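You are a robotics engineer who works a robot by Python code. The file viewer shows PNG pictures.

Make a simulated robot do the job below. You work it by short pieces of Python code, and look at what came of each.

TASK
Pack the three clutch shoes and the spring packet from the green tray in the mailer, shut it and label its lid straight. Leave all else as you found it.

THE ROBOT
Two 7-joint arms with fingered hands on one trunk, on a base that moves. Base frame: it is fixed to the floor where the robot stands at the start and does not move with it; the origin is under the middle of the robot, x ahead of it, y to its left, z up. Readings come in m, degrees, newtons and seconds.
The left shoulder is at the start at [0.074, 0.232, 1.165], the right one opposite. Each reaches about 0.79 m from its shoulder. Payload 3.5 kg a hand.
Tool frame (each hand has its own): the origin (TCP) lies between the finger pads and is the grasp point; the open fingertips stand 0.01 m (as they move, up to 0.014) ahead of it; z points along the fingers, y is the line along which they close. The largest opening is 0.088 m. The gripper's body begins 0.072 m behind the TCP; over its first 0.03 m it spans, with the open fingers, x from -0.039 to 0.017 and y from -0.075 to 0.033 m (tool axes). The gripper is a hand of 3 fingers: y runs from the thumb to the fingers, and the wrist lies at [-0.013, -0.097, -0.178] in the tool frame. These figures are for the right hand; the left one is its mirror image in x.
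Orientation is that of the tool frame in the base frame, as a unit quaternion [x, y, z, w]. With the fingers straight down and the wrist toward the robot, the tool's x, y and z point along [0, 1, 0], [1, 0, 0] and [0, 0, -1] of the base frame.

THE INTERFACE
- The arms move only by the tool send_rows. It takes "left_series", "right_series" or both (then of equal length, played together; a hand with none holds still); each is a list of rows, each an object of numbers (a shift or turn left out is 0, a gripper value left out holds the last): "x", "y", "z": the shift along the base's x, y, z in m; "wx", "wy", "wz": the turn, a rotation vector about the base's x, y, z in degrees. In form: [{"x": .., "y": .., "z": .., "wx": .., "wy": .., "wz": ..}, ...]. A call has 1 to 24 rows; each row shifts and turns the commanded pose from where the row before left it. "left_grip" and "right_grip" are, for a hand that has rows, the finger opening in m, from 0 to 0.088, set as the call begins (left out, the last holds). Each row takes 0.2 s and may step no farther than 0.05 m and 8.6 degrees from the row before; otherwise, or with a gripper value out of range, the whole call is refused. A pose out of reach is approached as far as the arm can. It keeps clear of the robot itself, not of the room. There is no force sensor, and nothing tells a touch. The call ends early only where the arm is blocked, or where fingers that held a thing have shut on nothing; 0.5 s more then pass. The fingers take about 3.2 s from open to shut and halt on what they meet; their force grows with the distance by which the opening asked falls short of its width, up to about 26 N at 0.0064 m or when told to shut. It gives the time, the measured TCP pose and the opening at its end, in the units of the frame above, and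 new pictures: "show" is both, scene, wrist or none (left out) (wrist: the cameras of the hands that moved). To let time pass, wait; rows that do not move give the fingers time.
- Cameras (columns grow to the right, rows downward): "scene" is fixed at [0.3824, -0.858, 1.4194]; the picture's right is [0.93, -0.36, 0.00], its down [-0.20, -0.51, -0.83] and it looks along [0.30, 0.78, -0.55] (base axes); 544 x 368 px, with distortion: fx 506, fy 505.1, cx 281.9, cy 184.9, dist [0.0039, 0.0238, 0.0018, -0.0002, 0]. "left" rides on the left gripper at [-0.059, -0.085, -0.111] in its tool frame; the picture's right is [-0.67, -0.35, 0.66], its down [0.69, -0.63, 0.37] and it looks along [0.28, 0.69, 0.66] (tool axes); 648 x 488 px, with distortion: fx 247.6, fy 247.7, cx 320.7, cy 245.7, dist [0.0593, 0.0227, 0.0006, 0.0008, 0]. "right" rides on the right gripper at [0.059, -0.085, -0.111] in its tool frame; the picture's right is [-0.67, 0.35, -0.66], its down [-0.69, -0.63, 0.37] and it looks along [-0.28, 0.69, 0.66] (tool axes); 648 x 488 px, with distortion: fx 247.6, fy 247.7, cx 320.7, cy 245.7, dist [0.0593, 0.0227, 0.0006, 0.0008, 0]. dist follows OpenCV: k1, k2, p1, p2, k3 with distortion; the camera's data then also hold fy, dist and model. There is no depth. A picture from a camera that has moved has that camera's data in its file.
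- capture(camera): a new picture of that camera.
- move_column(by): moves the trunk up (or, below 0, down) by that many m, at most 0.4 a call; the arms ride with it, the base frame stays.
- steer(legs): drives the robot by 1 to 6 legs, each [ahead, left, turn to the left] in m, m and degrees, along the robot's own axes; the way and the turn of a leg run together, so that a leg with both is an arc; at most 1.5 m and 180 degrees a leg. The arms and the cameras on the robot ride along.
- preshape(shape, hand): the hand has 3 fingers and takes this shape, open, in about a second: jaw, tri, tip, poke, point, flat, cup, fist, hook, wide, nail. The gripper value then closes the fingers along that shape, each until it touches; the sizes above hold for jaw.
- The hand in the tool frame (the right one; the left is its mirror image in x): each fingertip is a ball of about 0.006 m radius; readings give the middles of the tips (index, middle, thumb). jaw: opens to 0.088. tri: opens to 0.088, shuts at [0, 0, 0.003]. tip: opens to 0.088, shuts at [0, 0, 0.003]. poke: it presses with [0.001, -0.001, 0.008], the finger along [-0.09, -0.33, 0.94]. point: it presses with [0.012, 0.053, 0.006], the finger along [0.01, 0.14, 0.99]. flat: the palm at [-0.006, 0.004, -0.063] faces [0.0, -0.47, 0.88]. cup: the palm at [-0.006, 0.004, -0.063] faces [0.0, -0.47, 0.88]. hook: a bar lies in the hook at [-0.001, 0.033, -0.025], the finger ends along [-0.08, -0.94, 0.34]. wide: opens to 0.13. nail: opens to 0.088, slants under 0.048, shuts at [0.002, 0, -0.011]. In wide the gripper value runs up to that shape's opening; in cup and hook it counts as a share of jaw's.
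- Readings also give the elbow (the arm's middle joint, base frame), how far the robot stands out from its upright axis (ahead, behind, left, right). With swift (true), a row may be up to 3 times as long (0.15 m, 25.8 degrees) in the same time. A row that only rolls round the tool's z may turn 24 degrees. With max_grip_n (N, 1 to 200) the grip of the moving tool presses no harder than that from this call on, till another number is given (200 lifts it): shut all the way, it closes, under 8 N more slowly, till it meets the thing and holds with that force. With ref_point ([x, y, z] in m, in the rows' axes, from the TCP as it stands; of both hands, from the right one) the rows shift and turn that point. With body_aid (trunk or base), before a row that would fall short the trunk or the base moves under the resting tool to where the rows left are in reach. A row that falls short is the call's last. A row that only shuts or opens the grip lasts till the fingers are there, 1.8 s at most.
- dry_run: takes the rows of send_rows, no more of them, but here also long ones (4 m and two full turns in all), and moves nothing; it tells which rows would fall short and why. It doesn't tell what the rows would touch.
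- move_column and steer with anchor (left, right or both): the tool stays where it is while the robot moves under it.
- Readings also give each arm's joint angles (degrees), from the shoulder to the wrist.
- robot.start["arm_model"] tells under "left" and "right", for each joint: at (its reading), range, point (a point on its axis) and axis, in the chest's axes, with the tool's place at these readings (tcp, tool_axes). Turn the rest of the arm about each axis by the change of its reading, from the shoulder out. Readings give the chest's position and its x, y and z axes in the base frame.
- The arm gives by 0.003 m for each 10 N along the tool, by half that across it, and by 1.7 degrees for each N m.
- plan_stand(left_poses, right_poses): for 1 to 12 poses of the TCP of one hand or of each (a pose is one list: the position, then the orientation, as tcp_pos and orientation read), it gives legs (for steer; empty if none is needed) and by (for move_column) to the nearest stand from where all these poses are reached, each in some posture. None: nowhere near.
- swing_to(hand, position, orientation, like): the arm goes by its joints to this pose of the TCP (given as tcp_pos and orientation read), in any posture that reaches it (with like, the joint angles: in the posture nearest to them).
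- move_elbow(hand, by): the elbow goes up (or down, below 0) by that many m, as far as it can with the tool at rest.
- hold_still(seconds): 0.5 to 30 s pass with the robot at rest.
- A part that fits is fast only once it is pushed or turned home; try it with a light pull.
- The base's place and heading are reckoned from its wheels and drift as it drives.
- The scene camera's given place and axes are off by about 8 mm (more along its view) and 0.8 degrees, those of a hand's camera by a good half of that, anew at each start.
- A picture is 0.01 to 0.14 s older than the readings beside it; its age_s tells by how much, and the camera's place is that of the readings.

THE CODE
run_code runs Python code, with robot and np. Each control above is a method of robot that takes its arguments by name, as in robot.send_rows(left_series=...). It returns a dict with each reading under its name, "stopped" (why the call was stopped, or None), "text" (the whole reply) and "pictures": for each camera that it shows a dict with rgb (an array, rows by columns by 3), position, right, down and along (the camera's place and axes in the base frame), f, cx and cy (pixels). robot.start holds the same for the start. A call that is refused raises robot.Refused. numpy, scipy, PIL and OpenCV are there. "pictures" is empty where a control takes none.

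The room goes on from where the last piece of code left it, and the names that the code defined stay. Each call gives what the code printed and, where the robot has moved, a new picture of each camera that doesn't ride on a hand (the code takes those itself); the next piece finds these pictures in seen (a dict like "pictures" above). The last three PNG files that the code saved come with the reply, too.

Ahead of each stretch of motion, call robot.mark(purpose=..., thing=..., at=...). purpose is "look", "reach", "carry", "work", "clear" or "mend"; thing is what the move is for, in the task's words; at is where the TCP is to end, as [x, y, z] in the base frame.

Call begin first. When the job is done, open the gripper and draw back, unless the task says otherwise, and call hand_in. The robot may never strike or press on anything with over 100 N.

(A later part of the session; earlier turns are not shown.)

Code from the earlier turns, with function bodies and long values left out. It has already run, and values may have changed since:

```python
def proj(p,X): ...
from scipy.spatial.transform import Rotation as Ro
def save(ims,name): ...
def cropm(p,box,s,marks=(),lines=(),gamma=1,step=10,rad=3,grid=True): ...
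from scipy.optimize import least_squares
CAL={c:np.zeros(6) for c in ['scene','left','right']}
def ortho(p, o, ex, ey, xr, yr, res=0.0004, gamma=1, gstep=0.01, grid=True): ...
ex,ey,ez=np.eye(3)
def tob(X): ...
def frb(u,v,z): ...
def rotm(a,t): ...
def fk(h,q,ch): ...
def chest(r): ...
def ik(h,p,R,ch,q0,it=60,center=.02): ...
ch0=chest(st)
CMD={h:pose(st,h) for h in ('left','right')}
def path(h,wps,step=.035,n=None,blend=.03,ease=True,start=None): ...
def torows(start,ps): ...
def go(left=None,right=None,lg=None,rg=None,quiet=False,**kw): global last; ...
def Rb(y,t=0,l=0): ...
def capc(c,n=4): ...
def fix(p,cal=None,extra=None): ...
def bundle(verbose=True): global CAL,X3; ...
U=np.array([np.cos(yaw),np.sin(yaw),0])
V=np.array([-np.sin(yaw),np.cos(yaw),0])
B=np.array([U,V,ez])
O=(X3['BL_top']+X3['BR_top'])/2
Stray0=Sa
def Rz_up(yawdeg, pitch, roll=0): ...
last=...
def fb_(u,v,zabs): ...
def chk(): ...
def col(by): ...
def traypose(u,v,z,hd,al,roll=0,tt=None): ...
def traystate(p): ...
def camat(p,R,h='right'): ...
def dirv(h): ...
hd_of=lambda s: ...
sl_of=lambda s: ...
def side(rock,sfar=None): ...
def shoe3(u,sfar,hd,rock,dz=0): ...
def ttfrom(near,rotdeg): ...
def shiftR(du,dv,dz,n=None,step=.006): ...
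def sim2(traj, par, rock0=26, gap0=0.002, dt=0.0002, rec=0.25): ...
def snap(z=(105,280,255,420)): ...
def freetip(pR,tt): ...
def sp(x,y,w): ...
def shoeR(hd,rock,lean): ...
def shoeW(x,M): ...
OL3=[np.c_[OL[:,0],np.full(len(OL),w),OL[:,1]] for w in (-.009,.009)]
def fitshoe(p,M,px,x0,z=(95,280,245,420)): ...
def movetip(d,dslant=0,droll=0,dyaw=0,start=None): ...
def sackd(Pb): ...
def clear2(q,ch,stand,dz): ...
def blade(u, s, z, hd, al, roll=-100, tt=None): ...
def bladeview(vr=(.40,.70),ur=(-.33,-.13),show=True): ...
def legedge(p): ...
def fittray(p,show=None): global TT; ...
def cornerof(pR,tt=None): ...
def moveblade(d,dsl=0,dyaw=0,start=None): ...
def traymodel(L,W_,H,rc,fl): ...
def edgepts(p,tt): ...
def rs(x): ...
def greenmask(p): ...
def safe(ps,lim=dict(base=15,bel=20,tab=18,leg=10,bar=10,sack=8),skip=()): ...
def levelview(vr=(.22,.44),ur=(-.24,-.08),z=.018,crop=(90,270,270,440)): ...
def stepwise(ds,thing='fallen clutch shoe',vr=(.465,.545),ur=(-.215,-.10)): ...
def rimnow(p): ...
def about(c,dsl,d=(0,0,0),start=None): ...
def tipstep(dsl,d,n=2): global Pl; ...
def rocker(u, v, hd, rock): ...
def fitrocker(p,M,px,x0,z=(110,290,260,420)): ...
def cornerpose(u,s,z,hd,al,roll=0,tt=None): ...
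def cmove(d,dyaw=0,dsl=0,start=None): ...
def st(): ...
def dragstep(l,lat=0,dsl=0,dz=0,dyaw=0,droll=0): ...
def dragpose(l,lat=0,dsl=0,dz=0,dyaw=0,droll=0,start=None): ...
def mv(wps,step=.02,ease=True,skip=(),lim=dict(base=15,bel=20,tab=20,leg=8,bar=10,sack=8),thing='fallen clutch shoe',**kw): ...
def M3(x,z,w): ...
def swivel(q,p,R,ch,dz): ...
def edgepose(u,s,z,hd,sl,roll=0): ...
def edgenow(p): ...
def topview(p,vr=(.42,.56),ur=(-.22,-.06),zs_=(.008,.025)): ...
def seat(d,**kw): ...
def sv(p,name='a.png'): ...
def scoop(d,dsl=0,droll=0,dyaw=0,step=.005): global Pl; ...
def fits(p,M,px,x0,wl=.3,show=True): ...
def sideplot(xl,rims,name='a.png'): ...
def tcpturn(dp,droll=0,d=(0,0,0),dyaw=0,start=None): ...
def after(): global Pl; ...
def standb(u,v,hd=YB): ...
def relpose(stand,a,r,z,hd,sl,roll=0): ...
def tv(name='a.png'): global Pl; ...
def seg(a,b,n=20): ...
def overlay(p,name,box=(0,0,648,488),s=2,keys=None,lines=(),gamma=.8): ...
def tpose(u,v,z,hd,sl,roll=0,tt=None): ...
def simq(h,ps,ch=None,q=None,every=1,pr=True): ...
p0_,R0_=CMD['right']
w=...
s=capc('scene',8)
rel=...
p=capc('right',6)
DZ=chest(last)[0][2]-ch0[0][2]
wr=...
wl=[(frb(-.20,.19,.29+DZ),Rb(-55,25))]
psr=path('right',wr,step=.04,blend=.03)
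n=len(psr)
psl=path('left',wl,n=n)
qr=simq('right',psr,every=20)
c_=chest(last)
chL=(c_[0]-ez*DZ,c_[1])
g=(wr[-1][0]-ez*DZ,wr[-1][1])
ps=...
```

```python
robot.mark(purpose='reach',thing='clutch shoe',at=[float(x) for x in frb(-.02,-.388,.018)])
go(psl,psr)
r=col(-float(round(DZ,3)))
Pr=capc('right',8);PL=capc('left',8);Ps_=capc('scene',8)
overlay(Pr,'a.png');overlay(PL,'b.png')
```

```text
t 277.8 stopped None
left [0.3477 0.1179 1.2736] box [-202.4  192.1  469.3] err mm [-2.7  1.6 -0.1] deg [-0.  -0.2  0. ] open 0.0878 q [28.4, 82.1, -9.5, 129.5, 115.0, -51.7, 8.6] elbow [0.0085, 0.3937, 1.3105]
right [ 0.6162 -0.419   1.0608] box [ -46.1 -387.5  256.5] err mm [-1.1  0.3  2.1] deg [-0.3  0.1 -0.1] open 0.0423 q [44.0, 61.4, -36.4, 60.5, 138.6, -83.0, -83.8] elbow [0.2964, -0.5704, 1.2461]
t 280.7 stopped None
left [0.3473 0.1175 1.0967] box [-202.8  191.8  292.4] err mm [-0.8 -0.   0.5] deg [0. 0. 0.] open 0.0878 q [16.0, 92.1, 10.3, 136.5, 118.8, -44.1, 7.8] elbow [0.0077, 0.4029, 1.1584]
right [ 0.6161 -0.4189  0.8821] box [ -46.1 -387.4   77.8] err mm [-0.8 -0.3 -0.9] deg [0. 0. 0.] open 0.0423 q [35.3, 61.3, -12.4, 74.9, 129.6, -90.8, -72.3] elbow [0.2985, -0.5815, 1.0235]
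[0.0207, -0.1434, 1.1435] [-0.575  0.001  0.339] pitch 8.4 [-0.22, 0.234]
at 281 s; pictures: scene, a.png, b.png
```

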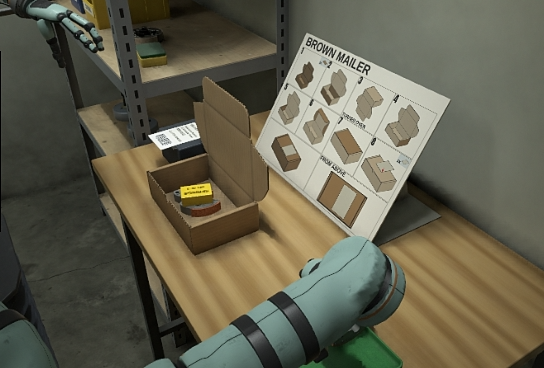

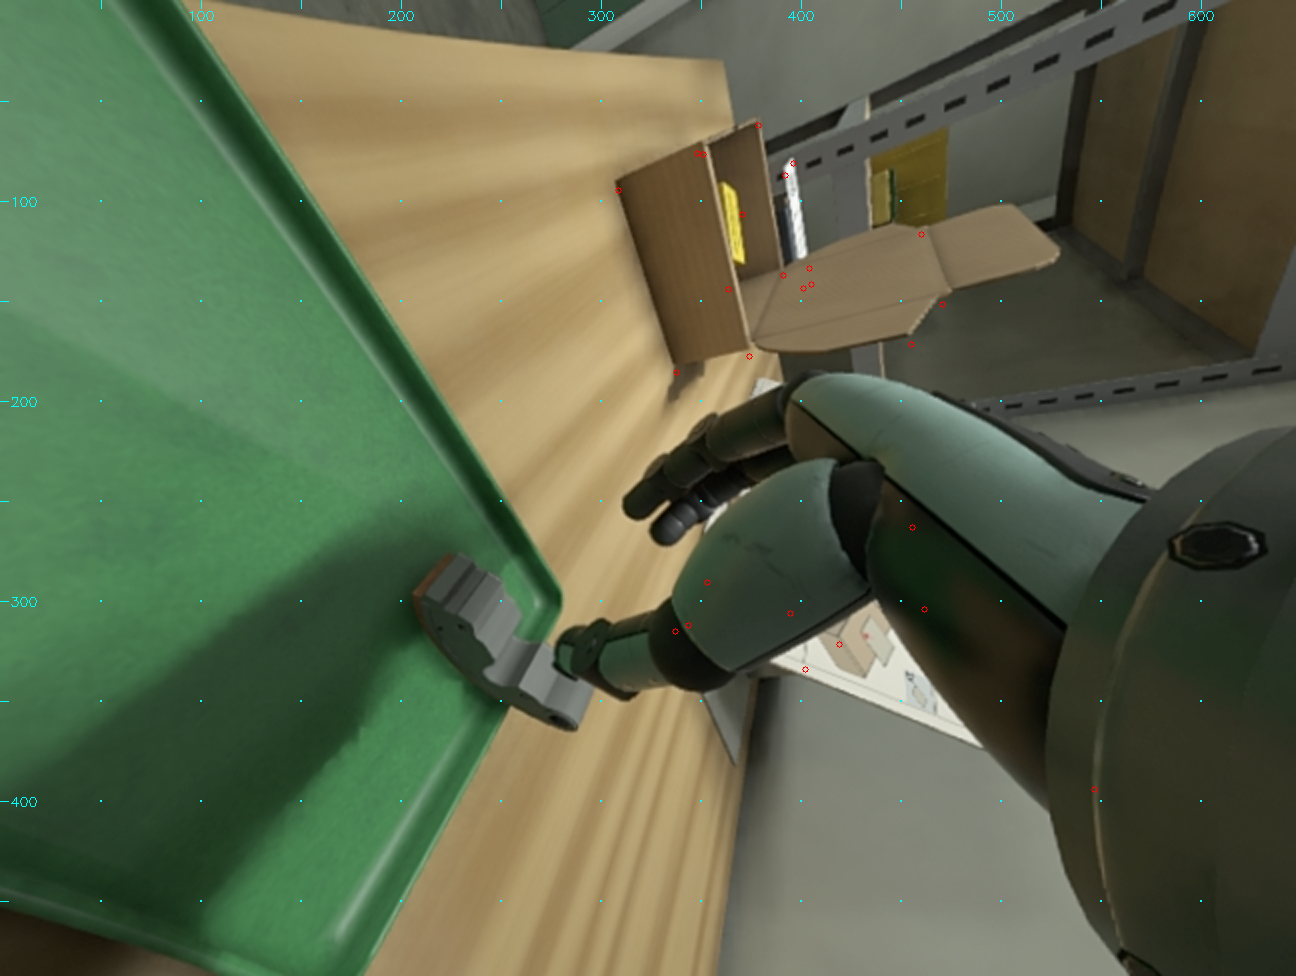

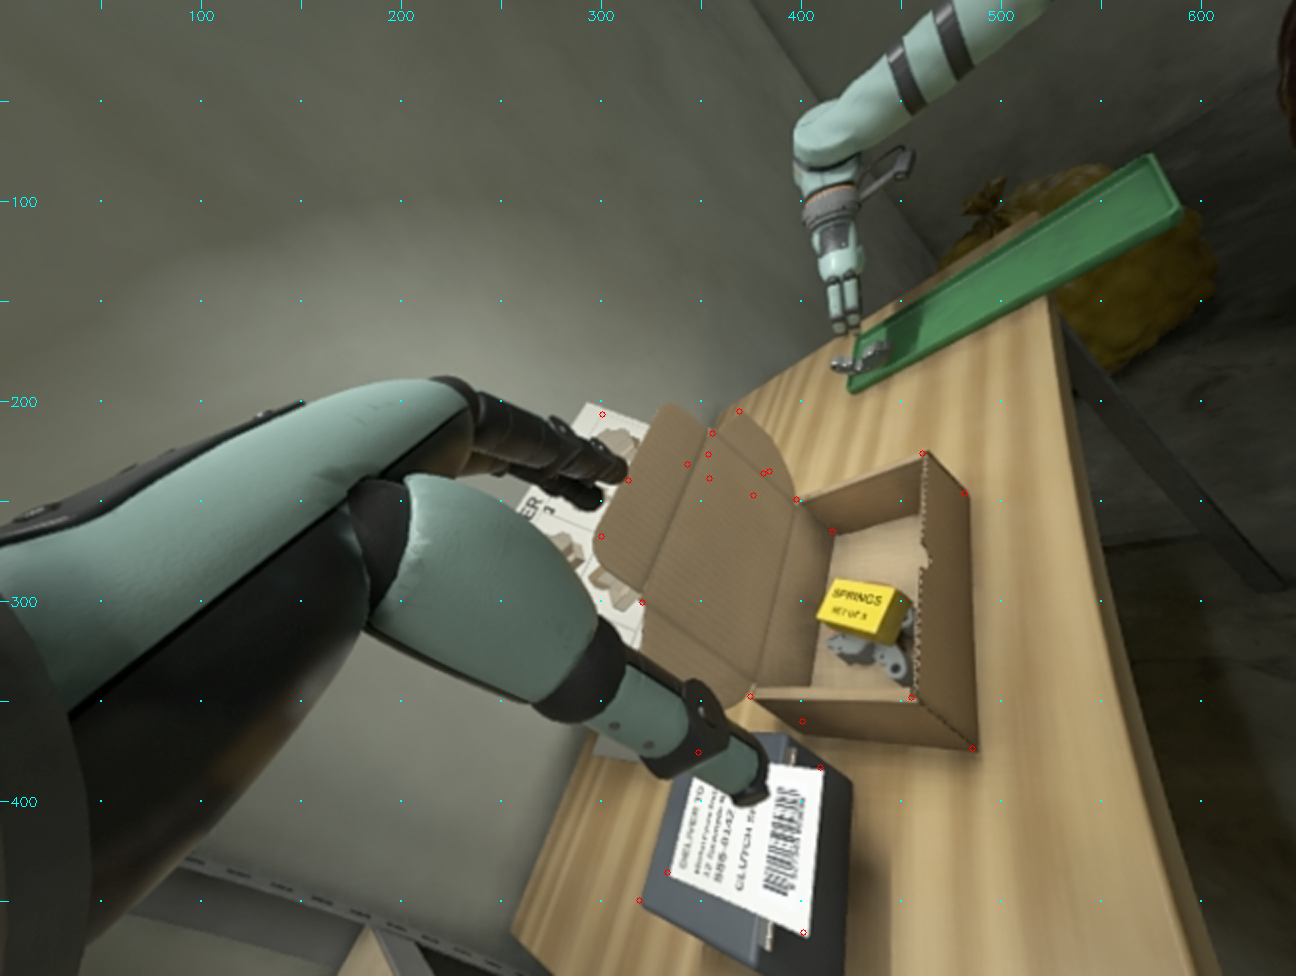

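```python
save(cropm(Pr,(195,265,305,375),9,(),(),gamma=.6,step=10),'a.png')
def tiles(p,pts,r=12,s=10,gamma=.8,cols=6):
    ims=[cropm(p,(int(u)-r,int(v)-r,int(u)+r,int(v)+r),s,[(u,v)],(),gamma=gamma,step=5) for u,v in pts]
    while len(ims)%cols: ims.append(ims[0]*0)
    return np.vstack([np.hstack(ims[i:i+cols]) for i in range(0,len(ims),cols)])
kr=['FR_bot','FR_top','FL_top','BR_bot','BR_top','flapR_tip'];kl=['FR_top','FR_bot','FL_top','FL_bot','BL_top','label_FL','label_FR','label_BL','BR_top','lidTL','lidTR','flapR_tip']
save(np.vstack([tiles(Pr,proj(fix(Pr),np.array([X3[k] for k in kr]))),tiles(PL,proj(fix(PL),np.array([X3[k] for k in kl])))]),'b.png')
```

```text
at 281 s; pictures: a.png, b.png
```

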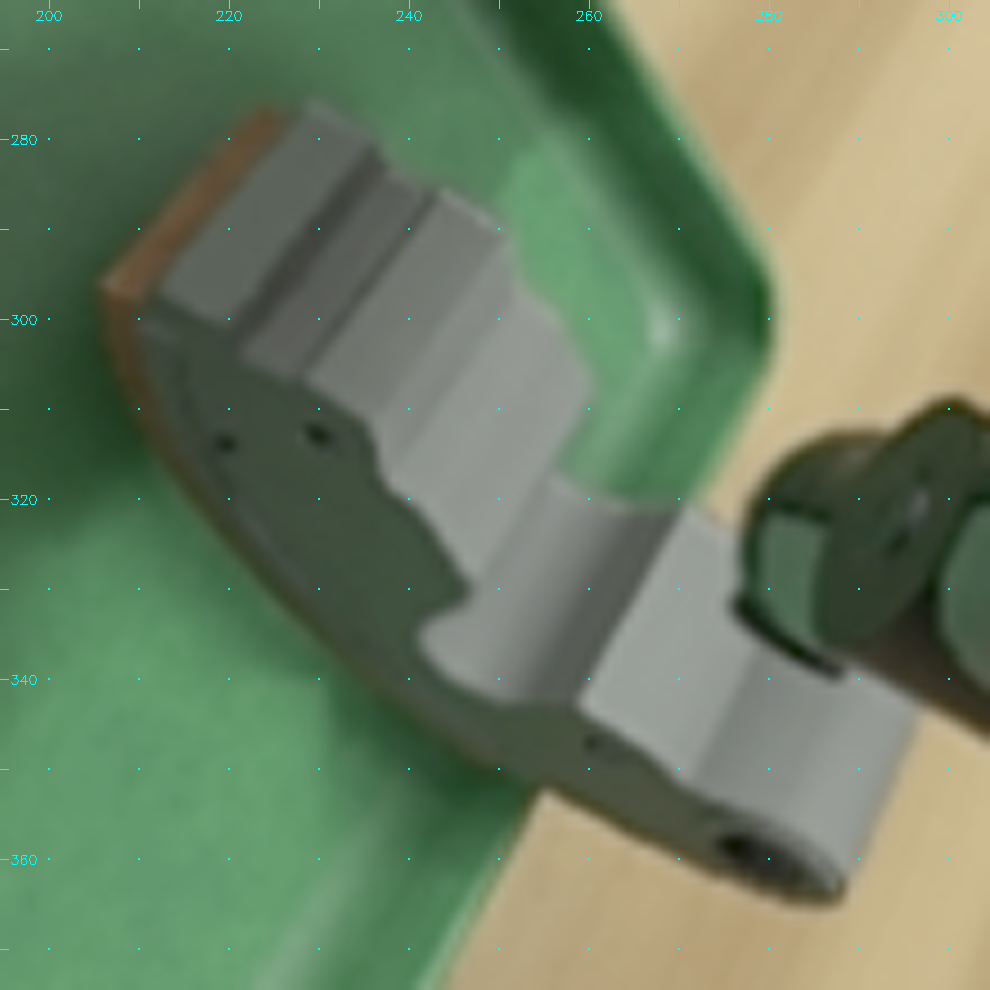

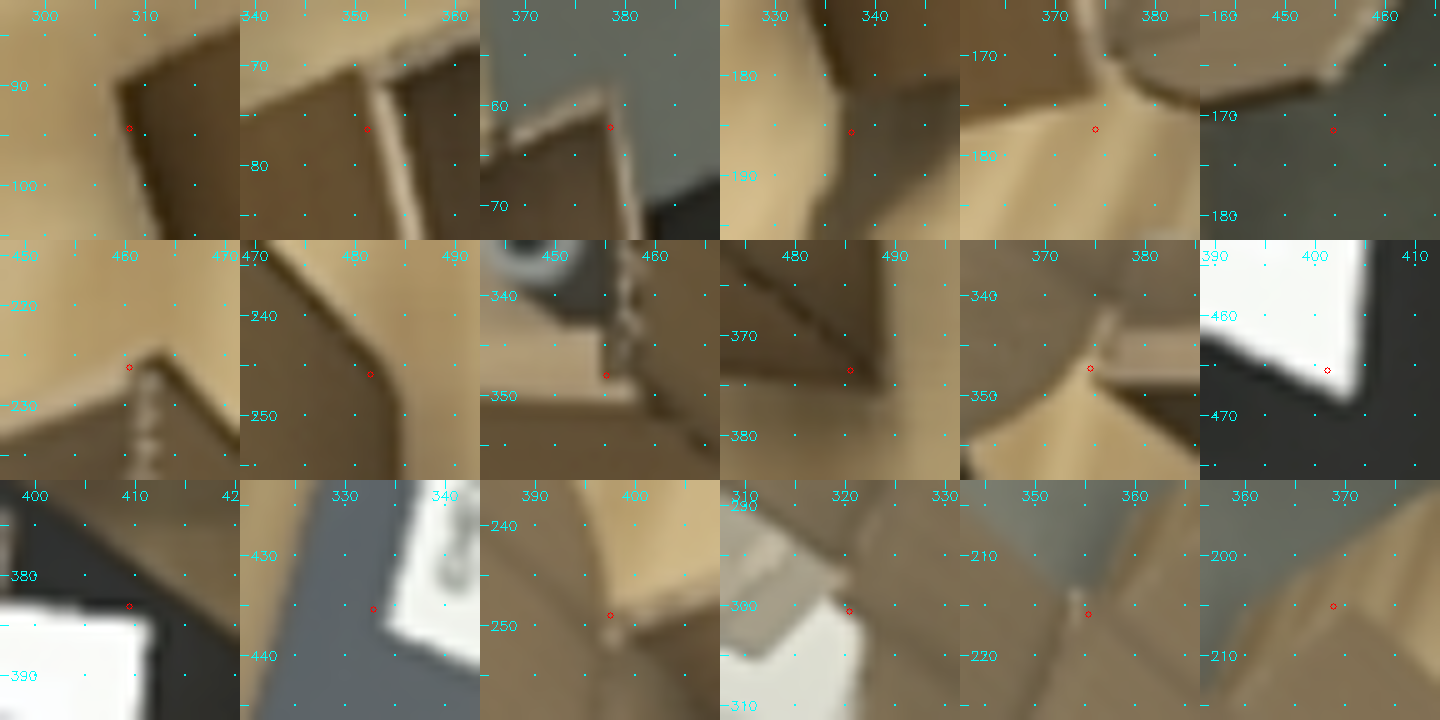

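```python
obsR={'FR_bot':(307,90),'FR_top':(351.3,70.8),'FL_top':(378.2,58.5),'BR_bot':(336.8,182),'BR_top':(374,173.8),'flapR_tip':(455,166.5)}
obsL={'FR_top':(462.8,225.3),'FR_bot':(484,247),'FL_top':(457.7,350),'FL_bot':(488.8,376),'BL_top':(376,348.8),'label_FL':(403.7,468.7),'label_FR':(411.3,384.7),'label_BL':(333.7,437.3),'BR_top':(398.8,249)}
def regis(p,obs,rot=False):
    f=fix(p);X=np.array([X3[k] for k in obs]);px=np.array(list(obs.values()))
    s_=least_squares(lambda x:np.r_[(proj(f,(X-O)@rotm(ez,x[3]).T+O+x[:3]@B)-px).ravel(),x[2]*300,x[3]*(30 if rot else 1e4)],np.zeros(4),x_scale=.001)
    print((s_.x[:3]*1000).round(1),np.degrees(s_.x[3]).round(2),s_.fun.round(1));return s_.x
regis(Pr,obsR);regis(PL,obsL);regis(Pr,obsR,1);regis(PL,obsL,1)
M=np.array([M3(36.5,13.4,.009),M3(36.5,13.4,-.009),M3(20,28.9,.009),M3(20,28.9,-.009),M3(-14,25.9,.009),M3(-14,25.9,-.009),M3(-35.5,33,.01),M3(25.3,26.9,.009),M3(25.3,26.9,-.009)])
px=np.array([[205.8,296],[224,276],[235,311.3],[250.3,290.3],[259,343],[271.5,320.8],[281,360.7],[228.5,306.7],[244,285.3]])
xg=fits(Pr,M,px,[-.015,-.388,.808,181,0,0])
```

```text
[-5.3  1.3  0.5] 0.0 [ 0.6 -0.6 -0.6  0.1  0.1 -0.   0.3  0.3 -0.3 -0.1 -0.   0.3  0.2  0. ]
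[-3.3  1.7 -0.3] -0.0 [-0.3  0.9 -0.3 -0.9  0.2 -0.5 -0.2 -0.6 -0.2 -0.4  0.1  0.4  0.3  0.3
  0.3  0.4 -0.1  0.2 -0.1 -0. ]
[-5.3  1.3  0.5] 0.01 [ 0.6 -0.6 -0.6  0.1  0.1 -0.1  0.3  0.3 -0.3 -0.1 -0.1  0.3  0.2  0. ]
[-3.4  1.5 -0.4] -0.18 [ 0.   1.   0.  -0.9  0.1 -0.2 -0.2 -0.4 -0.2 -0.5 -0.3  0.3  0.2  0.4
  0.2  0.   0.2  0.1 -0.1 -0.1]
shoe [-0.015, -0.3931, 0.803, 180.919, 5.547, -2.2388] res [-0.5 -0.7 -1.2  0.2  0.3  0.1  0.2  0.8  0.5 -1.1  0.3  0.4 -0.3  0.3
  0.1 -0.6  0.5  0.8 -0.7]
max s 394.5 min z 802.8 com [ -13.  -393.7  820. ]
at 281 s; pictures: b.png
```

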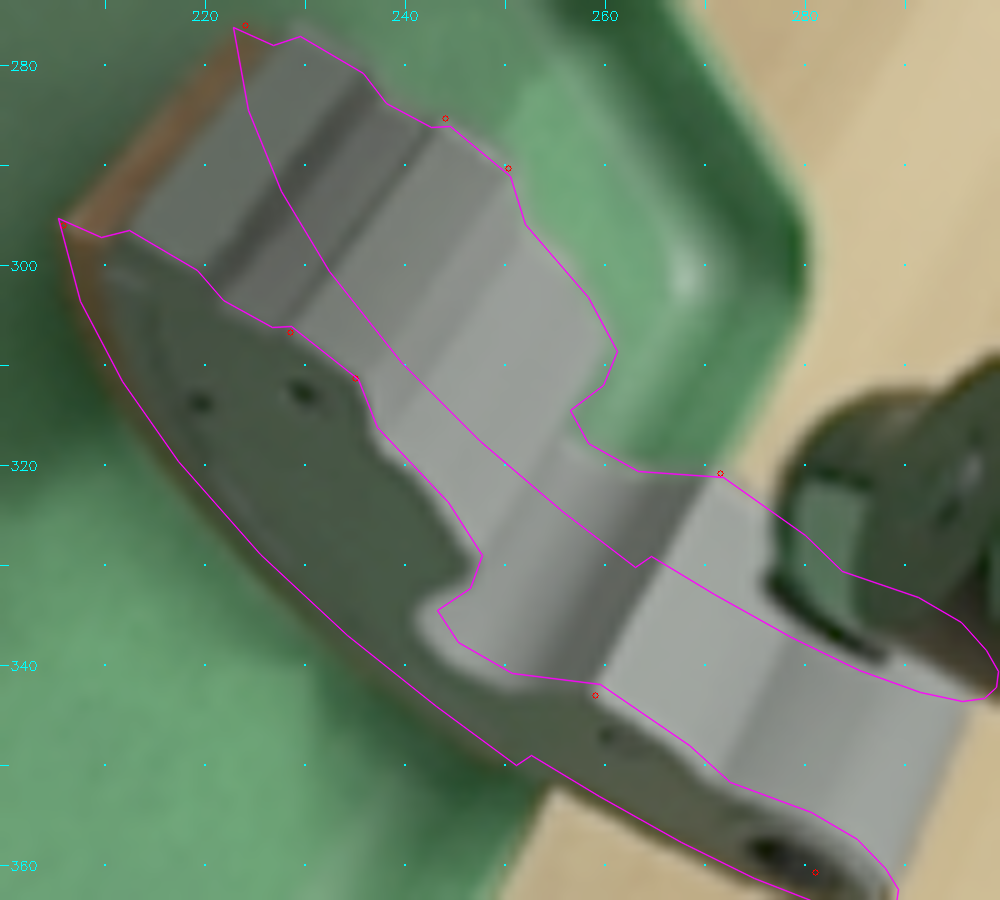

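```python
dO=-.0043*U+.0015*V
O=O+dO
for k in X3: X3[k]=X3[k]+dO
CAL['T0']=CAL['T0']+np.r_[dO[:2],0]
f=fix(Pr)
s_=least_squares(lambda x:(proj(f,shoeW([x[0],x[1],.8068,x[2],x[3],0],M))-px).ravel(),[-.015,-.395,181,5],x_scale=[.001,.001,1,1]);print(s_.x,s_.fun.round(1))
xg=np.array([s_.x[0],s_.x[1],.8068,s_.x[2],s_.x[3],0])
Rg=Rb(xg[3]-90,2,22);pg=shoeW(xg,np.array([[.0075,0,.013]]))[0]-Rg[:,2]*.003;print(tob(pg))
robot.mark(purpose='reach',thing='clutch shoe',at=[float(x) for x in pg])
go(None,path('right',[(pg-Rg[:,2]*.028,Rg),(pg,Rg)],step=.018,blend=.01))
p=capc('right',8);f=fix(p)
tp=np.array(last['right_tcp_pos']);tR=Ro.from_quat(last['right_orientation']).as_matrix()
save(cropm(p,(230,200,400,370),6,proj(f,tp+np.array(last['right_fingertips'])@tR.T),[proj(f,np.vstack([A_,A_[:1]])) for A_ in [shoeW(xg,m) for m in OL3]],gamma=.55,step=10),'a.png')
l=capc('left',8);save(cropm(l,(395,140,465,210),12,(),(),gamma=.7,step=10),'b.png')
```

```text
[-1.50061659e-02 -3.98180131e-01  1.81432150e+02  3.29151324e+00] [-1.5 -0.6 -2.2 -0.7  1.2  0.4  0.7  0.2  0.9 -0.4  0.1  0.3  0.2  1.
  0.8 -0.3  0.8  0.1]
[-0.0243578  -0.39851866  0.01784958]
t 282.1 stopped None
right [ 0.6346 -0.426   0.8222] box [ -25.1 -399.5   17.9] err mm [-0.5 -1.1  0.1] deg [ 0.3 -0.2 -0.1] open 0.0423 q [38.8, 54.2, -14.7, 61.0, 125.8, -91.7, -81.2] elbow [0.3119, -0.5539, 1.003]
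at 282 s; pictures: scene, a.png, b.png
```

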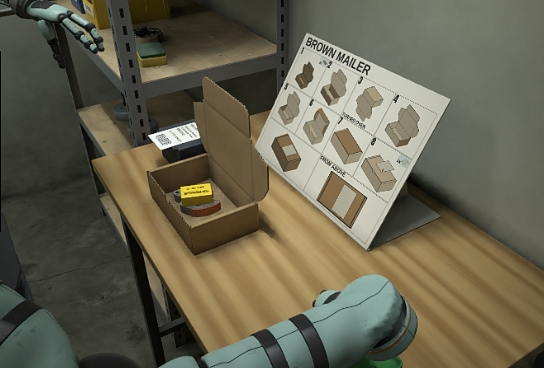

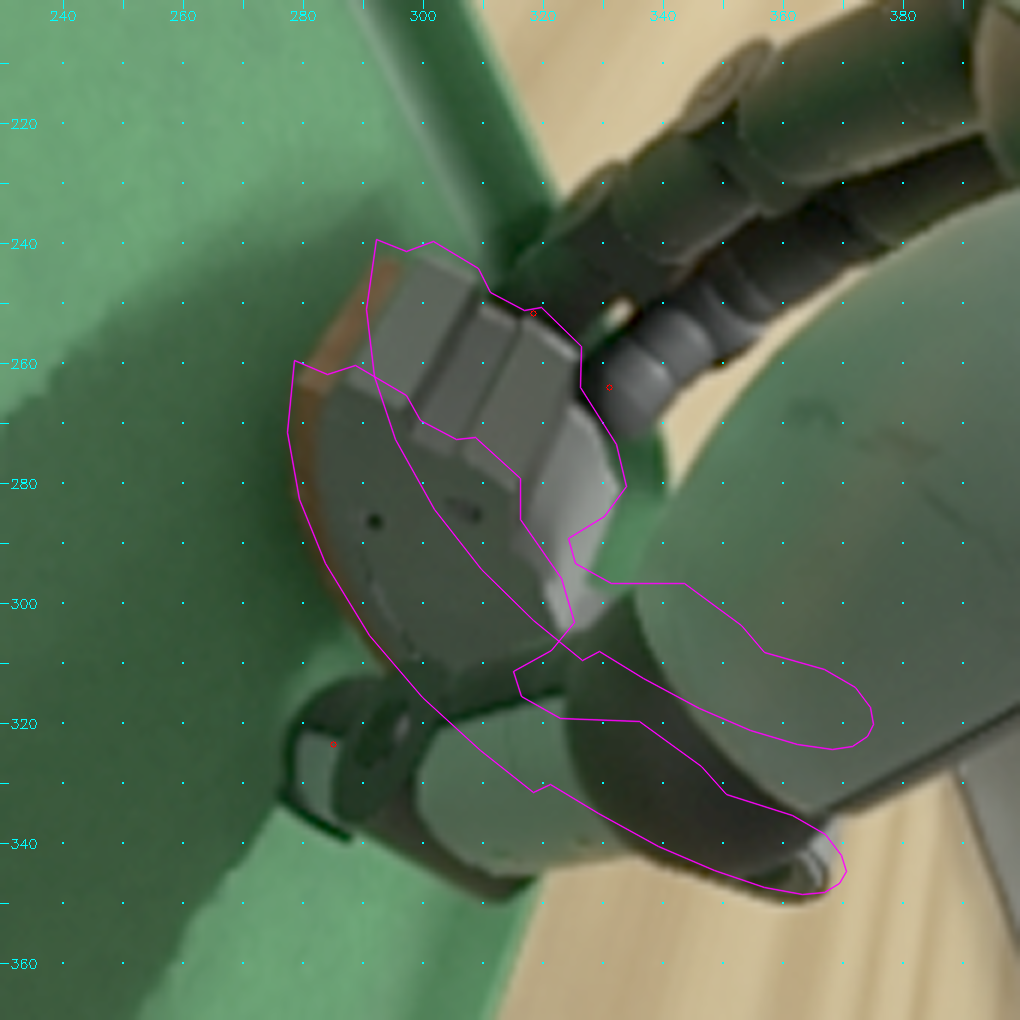

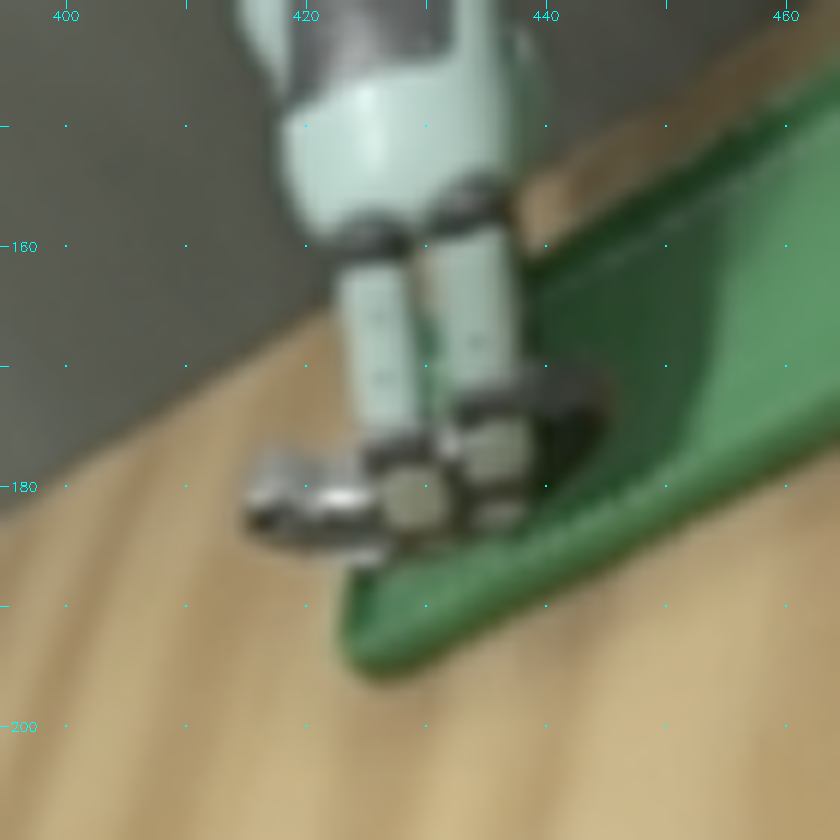

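```python
go(None,[CMD['right']],rg=0,max_grip_n=10);print(last['right_fingertips'])
Pg0=capc('right',6)
assert .013<last['right_opening']<.023
robot.mark(purpose='carry',thing='clutch shoe',at=[float(x) for x in frb(-.075,-.058,.018)])
go(None,[(pg+ez*.004,Rg),(pg+ez*.012,Rg),(pg+ez*.024+V*.004-U*.002,Rg)]);print(last['right_fingertips'])
Pg1=capc('right',6);l=capc('left',8)
save([cropm(x,(230,200,400,370),4,(),(),gamma=.55,step=10) for x in (Pg0,Pg1)],'a.png');save(cropm(l,(395,130,465,200),12,(),(),gamma=.7,step=10),'b.png')
save([ortho(fix(l),O+ez*z,-V,U,(-.12,.12),(-.15,.02),.0004,gamma=.8) for z in (.02,.04)],'c.png')
```

```text
t 284.0 stopped None
right [ 0.6348 -0.425   0.8207] box [ -24.7 -398.6   16.4] err mm [-0.3 -0.1 -1.4] deg [ 0.3 -0.2 -0.3] open 0.0169 q [38.8, 54.1, -14.8, 60.8, 125.7, -91.6, -81.3] elbow [0.3137, -0.5499, 1.0021]
[[0.0044, 0.0124, 0.0035], [-0.0088, 0.0146, 0.0034], [-0.0003, -0.0152, 0.0019]]
t 285.1 stopped None
right [ 0.6301 -0.4226  0.8445] box [ -28.8 -395.3   40.2] err mm [-2.3 -1.3 -1.6] deg [ 0.2 -0.2 -0.2] open 0.0156 q [38.7, 56.5, -14.5, 65.3, 127.0, -92.3, -77.0] elbow [0.3118, -0.5613, 1.0135]
[[0.0044, 0.0124, 0.0035], [-0.0088, 0.0146, 0.0034], [-0.0003, -0.0152, 0.0019]]
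at 285 s; pictures: scene, a.png, b.png, c.png
```

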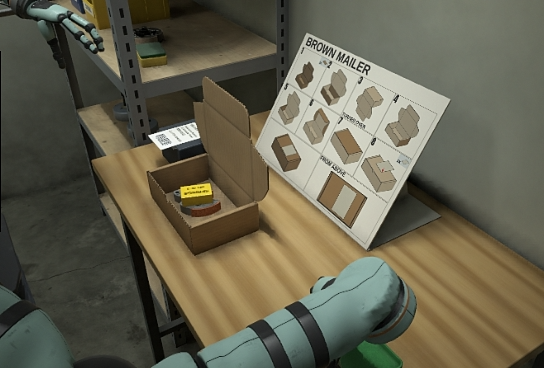

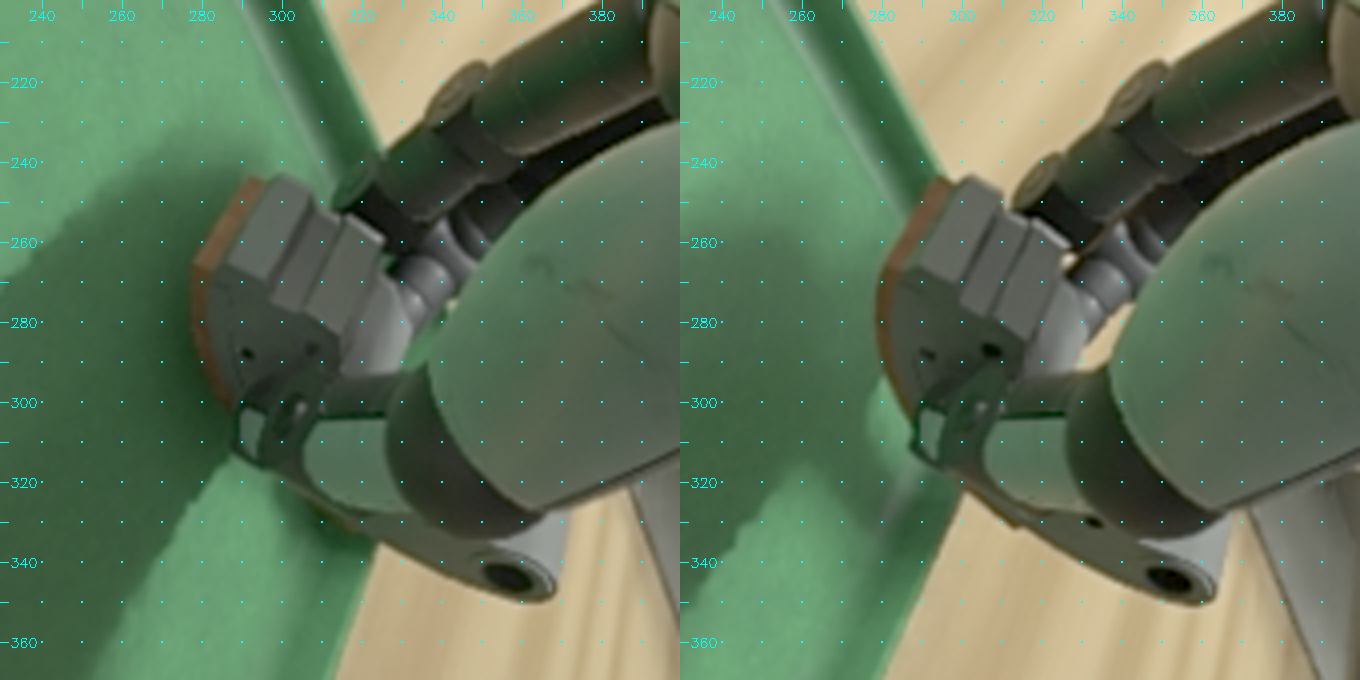

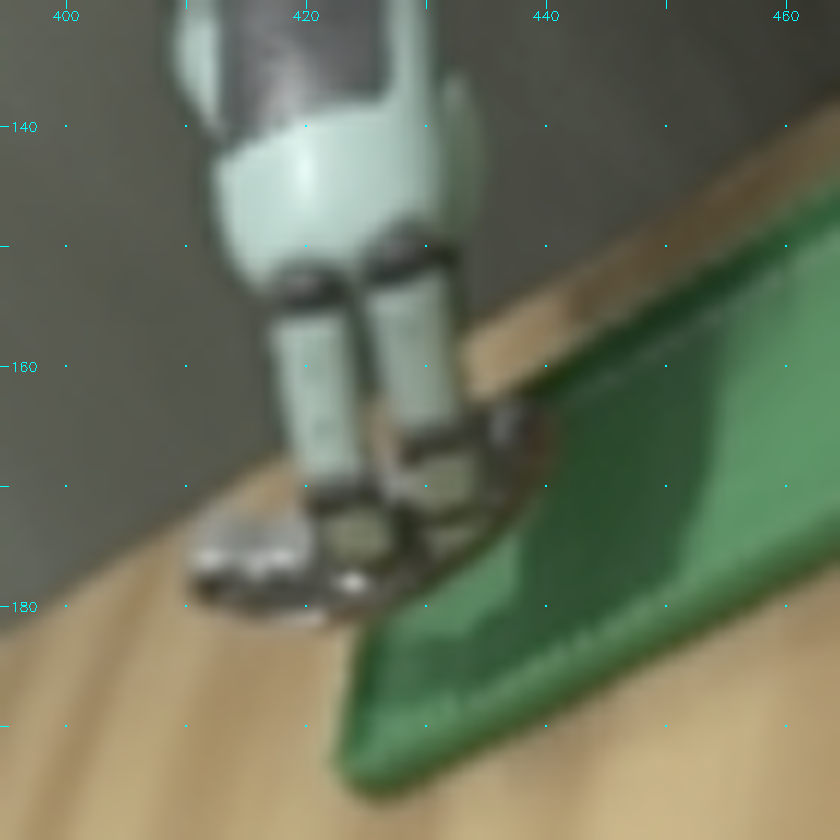

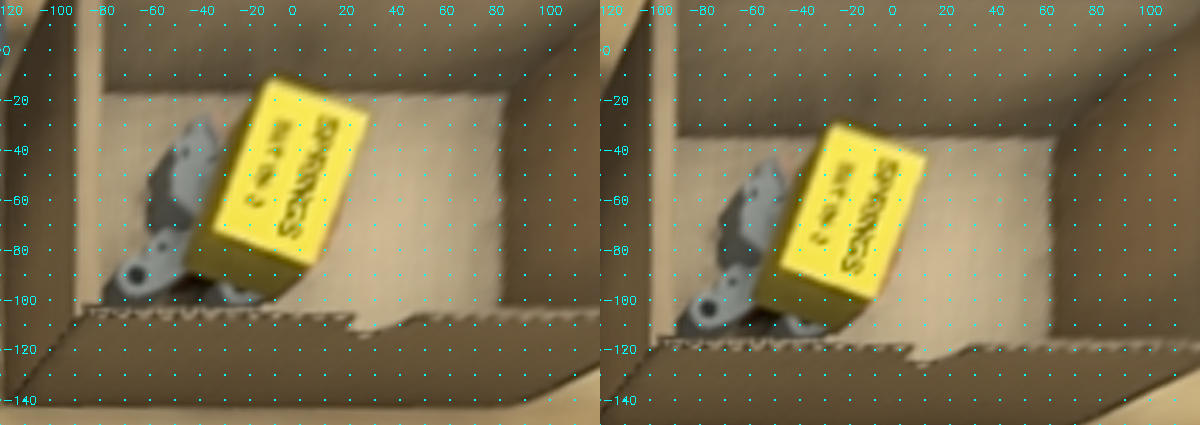

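```python
Rp=Rb(90,0,13)
w=[(frb(-.06,-.31,.06),Rb(91,2,20)),(frb(-.077,-.19,.098),Rb(90,1,16)),(frb(-.077,-.051,.098),Rp),(frb(-.075,-.050,.03),Rp)]
ps=path('right',w,step=.03,blend=.025)+[(frb(-.075,-.050,.024),Rp),(frb(-.075,-.050,.0208),Rp)]
print([(tob(a)*1000).round().tolist() for a,b in ps]);print(robot.dry_run(right_series=torows(CMD['right'],ps))['text'])
robot.mark(purpose='carry',thing='clutch shoe',at=[float(x) for x in ps[-1][0]])
go(None,ps);print(last['right_fingertips'])
p=capc('right',6);l=capc('left',8);save(cropm(p,(150,130,470,440),3,(),(),gamma=.6,step=20),'a.png');save(cropm(l,(360,190,510,390),5,(),(),gamma=.7,step=20),'b.png')
```

```text
[[-33.0, -379.0, 45.0], [-43.0, -354.0, 51.0], [-53.0, -327.0, 56.0], [-61.0, -302.0, 63.0], [-65.0, -274.0, 71.0], [-69.0, -248.0, 80.0], [-73.0, -221.0, 88.0], [-76.0, -194.0, 95.0], [-77.0, -166.0, 98.0], [-77.0, -137.0, 98.0], [-77.0, -109.0, 98.0], [-77.0, -80.0, 98.0], [-77.0, -58.0, 92.0], [-76.0, -51.0, 71.0], [-75.0, -50.0, 43.0], [-75.0, -50.0, 30.0], [-75.0, -50.0, 24.0], [-75.0, -50.0, 21.0]]
every row is in reach
right fingertips at the last pose, as now bent (base frame): [[0.508, -0.082, 0.82], [0.522, -0.079, 0.823], [0.519, -0.109, 0.822]]
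t 289.6 stopped None
right [ 0.5154 -0.0956  0.8243] box [-76.2 -52.   20. ] err mm [-0.8 -2.2 -0.8] deg [ 0.3 -0.   0.1] open 0.0151 q [50.5, 35.0, -42.6, 93.9, 89.8, -74.7, -23.9] elbow [0.3548, -0.4429, 0.97]
[[0.0044, 0.0124, 0.0035], [-0.0091, 0.0127, 0.0023], [0.0004, -0.0155, 0.0025]]
at 290 s; pictures: scene, a.png, b.png
```

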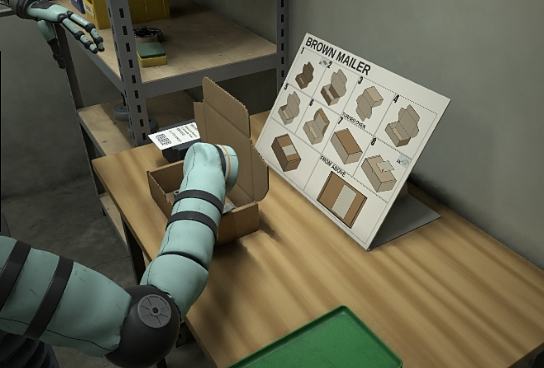

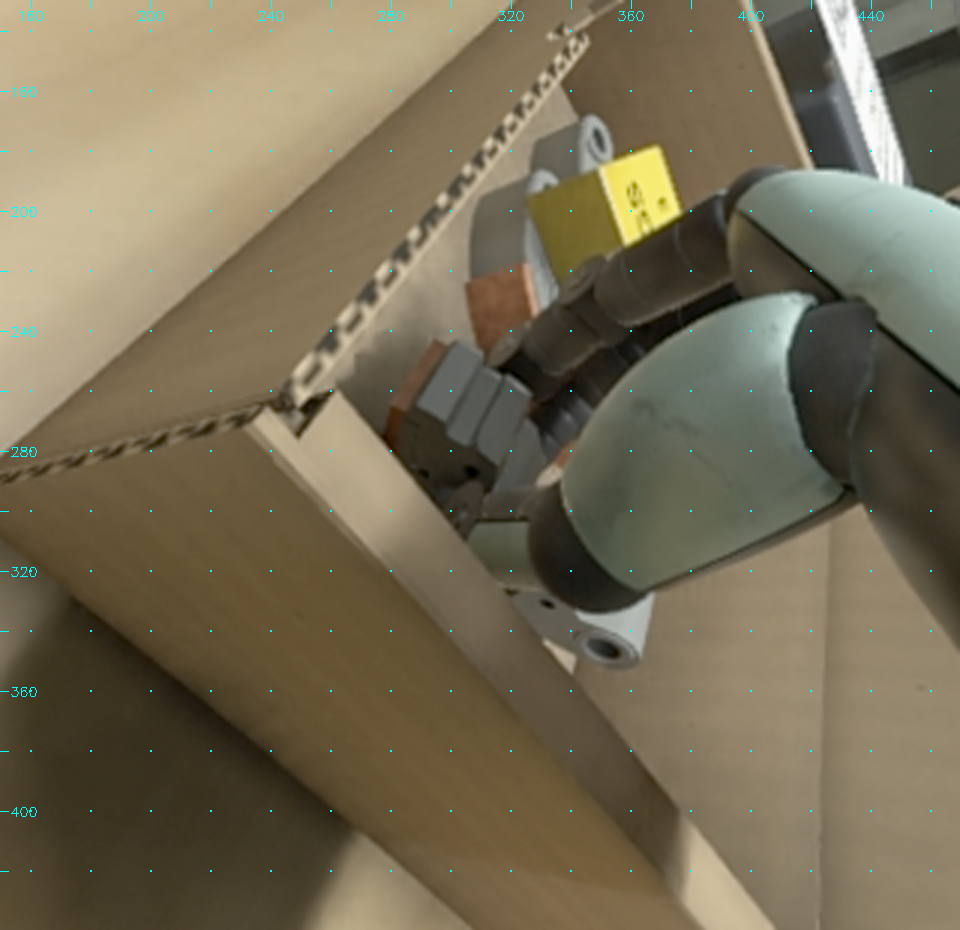

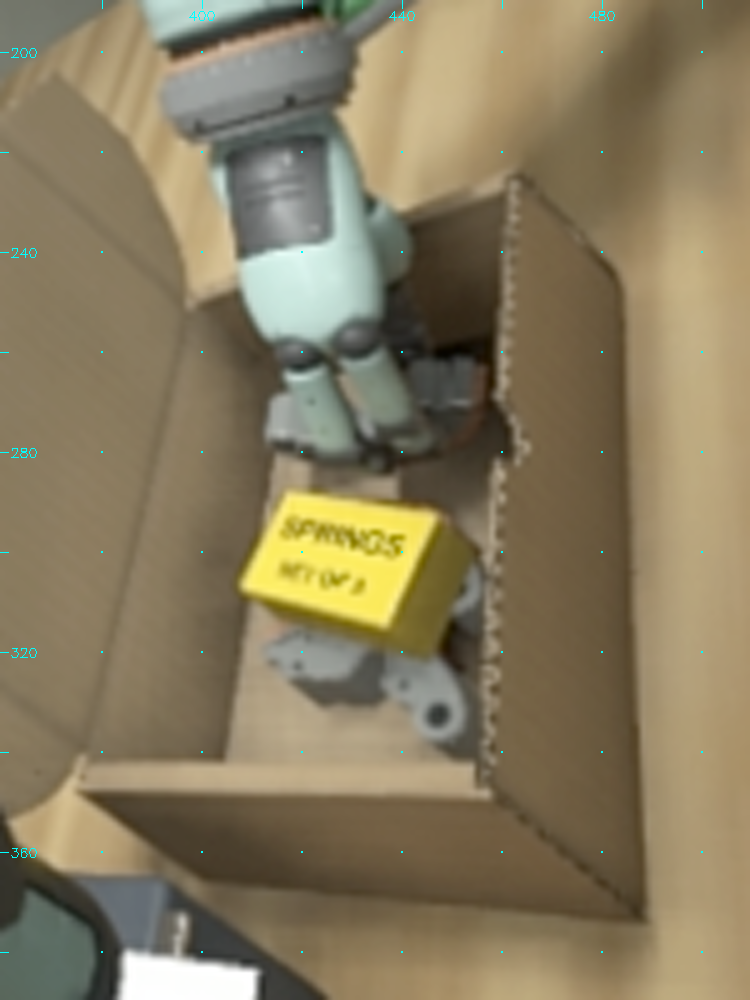

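```python
robot.mark(purpose='clear',thing='clutch shoe',at=[float(x) for x in frb(-.085,-.05,.095)])
go(None,[CMD['right']],rg=.03)
Rt=Rb(96,0,20)
w=[(frb(-.082,-.050,.10),Rp),(frb(-.20,-.24,.10),Rb(93,0,16)),(frb(-.325,-.426,.06),Rt),(frb(-.325,-.427,.022),Rt)]
ps=path('right',w,step=.042,blend=.025);print([(tob(a)*1000).round().tolist() for a,b in ps]);d=robot.dry_run(right_series=torows(CMD['right'],ps))['text'];assert d.startswith('every'),d
go(None,ps[:3])
robot.mark(purpose='reach',thing='green tray',at=[float(x) for x in w[-1][0]])
go(None,ps[3:],rg=.07,max_grip_n=200)
p=capc('right',6);l=capc('left',8);s=capc('scene',8)
save([ortho(fix(x),O+ez*.012,-V,U,(.33,.53),(-.35,.03),.0005,gamma=.8) for x in (p,l,s)],'a.png');save(cropm(l,(360,190,510,390),5,(),(),gamma=.7,step=20),'b.png')
S00=dict(Stray0);S00['cam']='scene';save(ortho(fix(S00),O+ez*.012,-V,U,(.33,.53),(-.05,.35),.0005,gamma=.8),'c.png');print(last['right_fingertips'])
```

```text
t 291.1 stopped None
right [ 0.5153 -0.0957  0.8248] box [-76.3 -52.1  20.5] err mm [-0.9 -2.3 -0.3] deg [ 0.3 -0.   0.1] open 0.0274 q [50.5, 35.0, -42.6, 94.0, 89.8, -74.8, -23.8] elbow [0.3548, -0.4429, 0.97]
[[-77.0, -50.0, 45.0], [-81.0, -51.0, 84.0], [-96.0, -72.0, 100.0], [-117.0, -106.0, 100.0], [-139.0, -141.0, 100.0], [-160.0, -175.0, 100.0], [-181.0, -209.0, 100.0], [-203.0, -244.0, 98.0], [-225.0, -277.0, 92.0], [-247.0, -310.0, 85.0], [-269.0, -343.0, 78.0], [-291.0, -376.0, 71.0], [-314.0, -409.0, 63.0], [-325.0, -427.0, 41.0], [-325.0, -427.0, 22.0]]
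t 292.3 stopped None
right [ 0.4994 -0.1193  0.9032] box [-96.6 -72.1  98.9] err mm [-0.9 -0.2 -1.1] deg [0.2 0.1 0.1] open 0.0282 q [54.3, 43.5, -39.2, 106.1, 98.6, -82.1, -13.2] elbow [0.3706, -0.4737, 1.0058]
t 295.6 stopped None
right [ 0.3453 -0.5135  0.8242] box [-326.  -427.7   19.9] err mm [-0.9 -0.9 -2.1] deg [0.3 0.1 0.2] open 0.0719 q [-32.0, 61.0, 25.6, 113.6, 133.2, -87.2, -85.8] elbow [0.0478, -0.6525, 1.0408]
[[0.0049, 0.0405, 0.0048], [-0.0099, 0.0411, 0.0042], [-0.0009, -0.0406, 0.0022]]
at 296 s; pictures: scene, a.png, b.png, c.png
```

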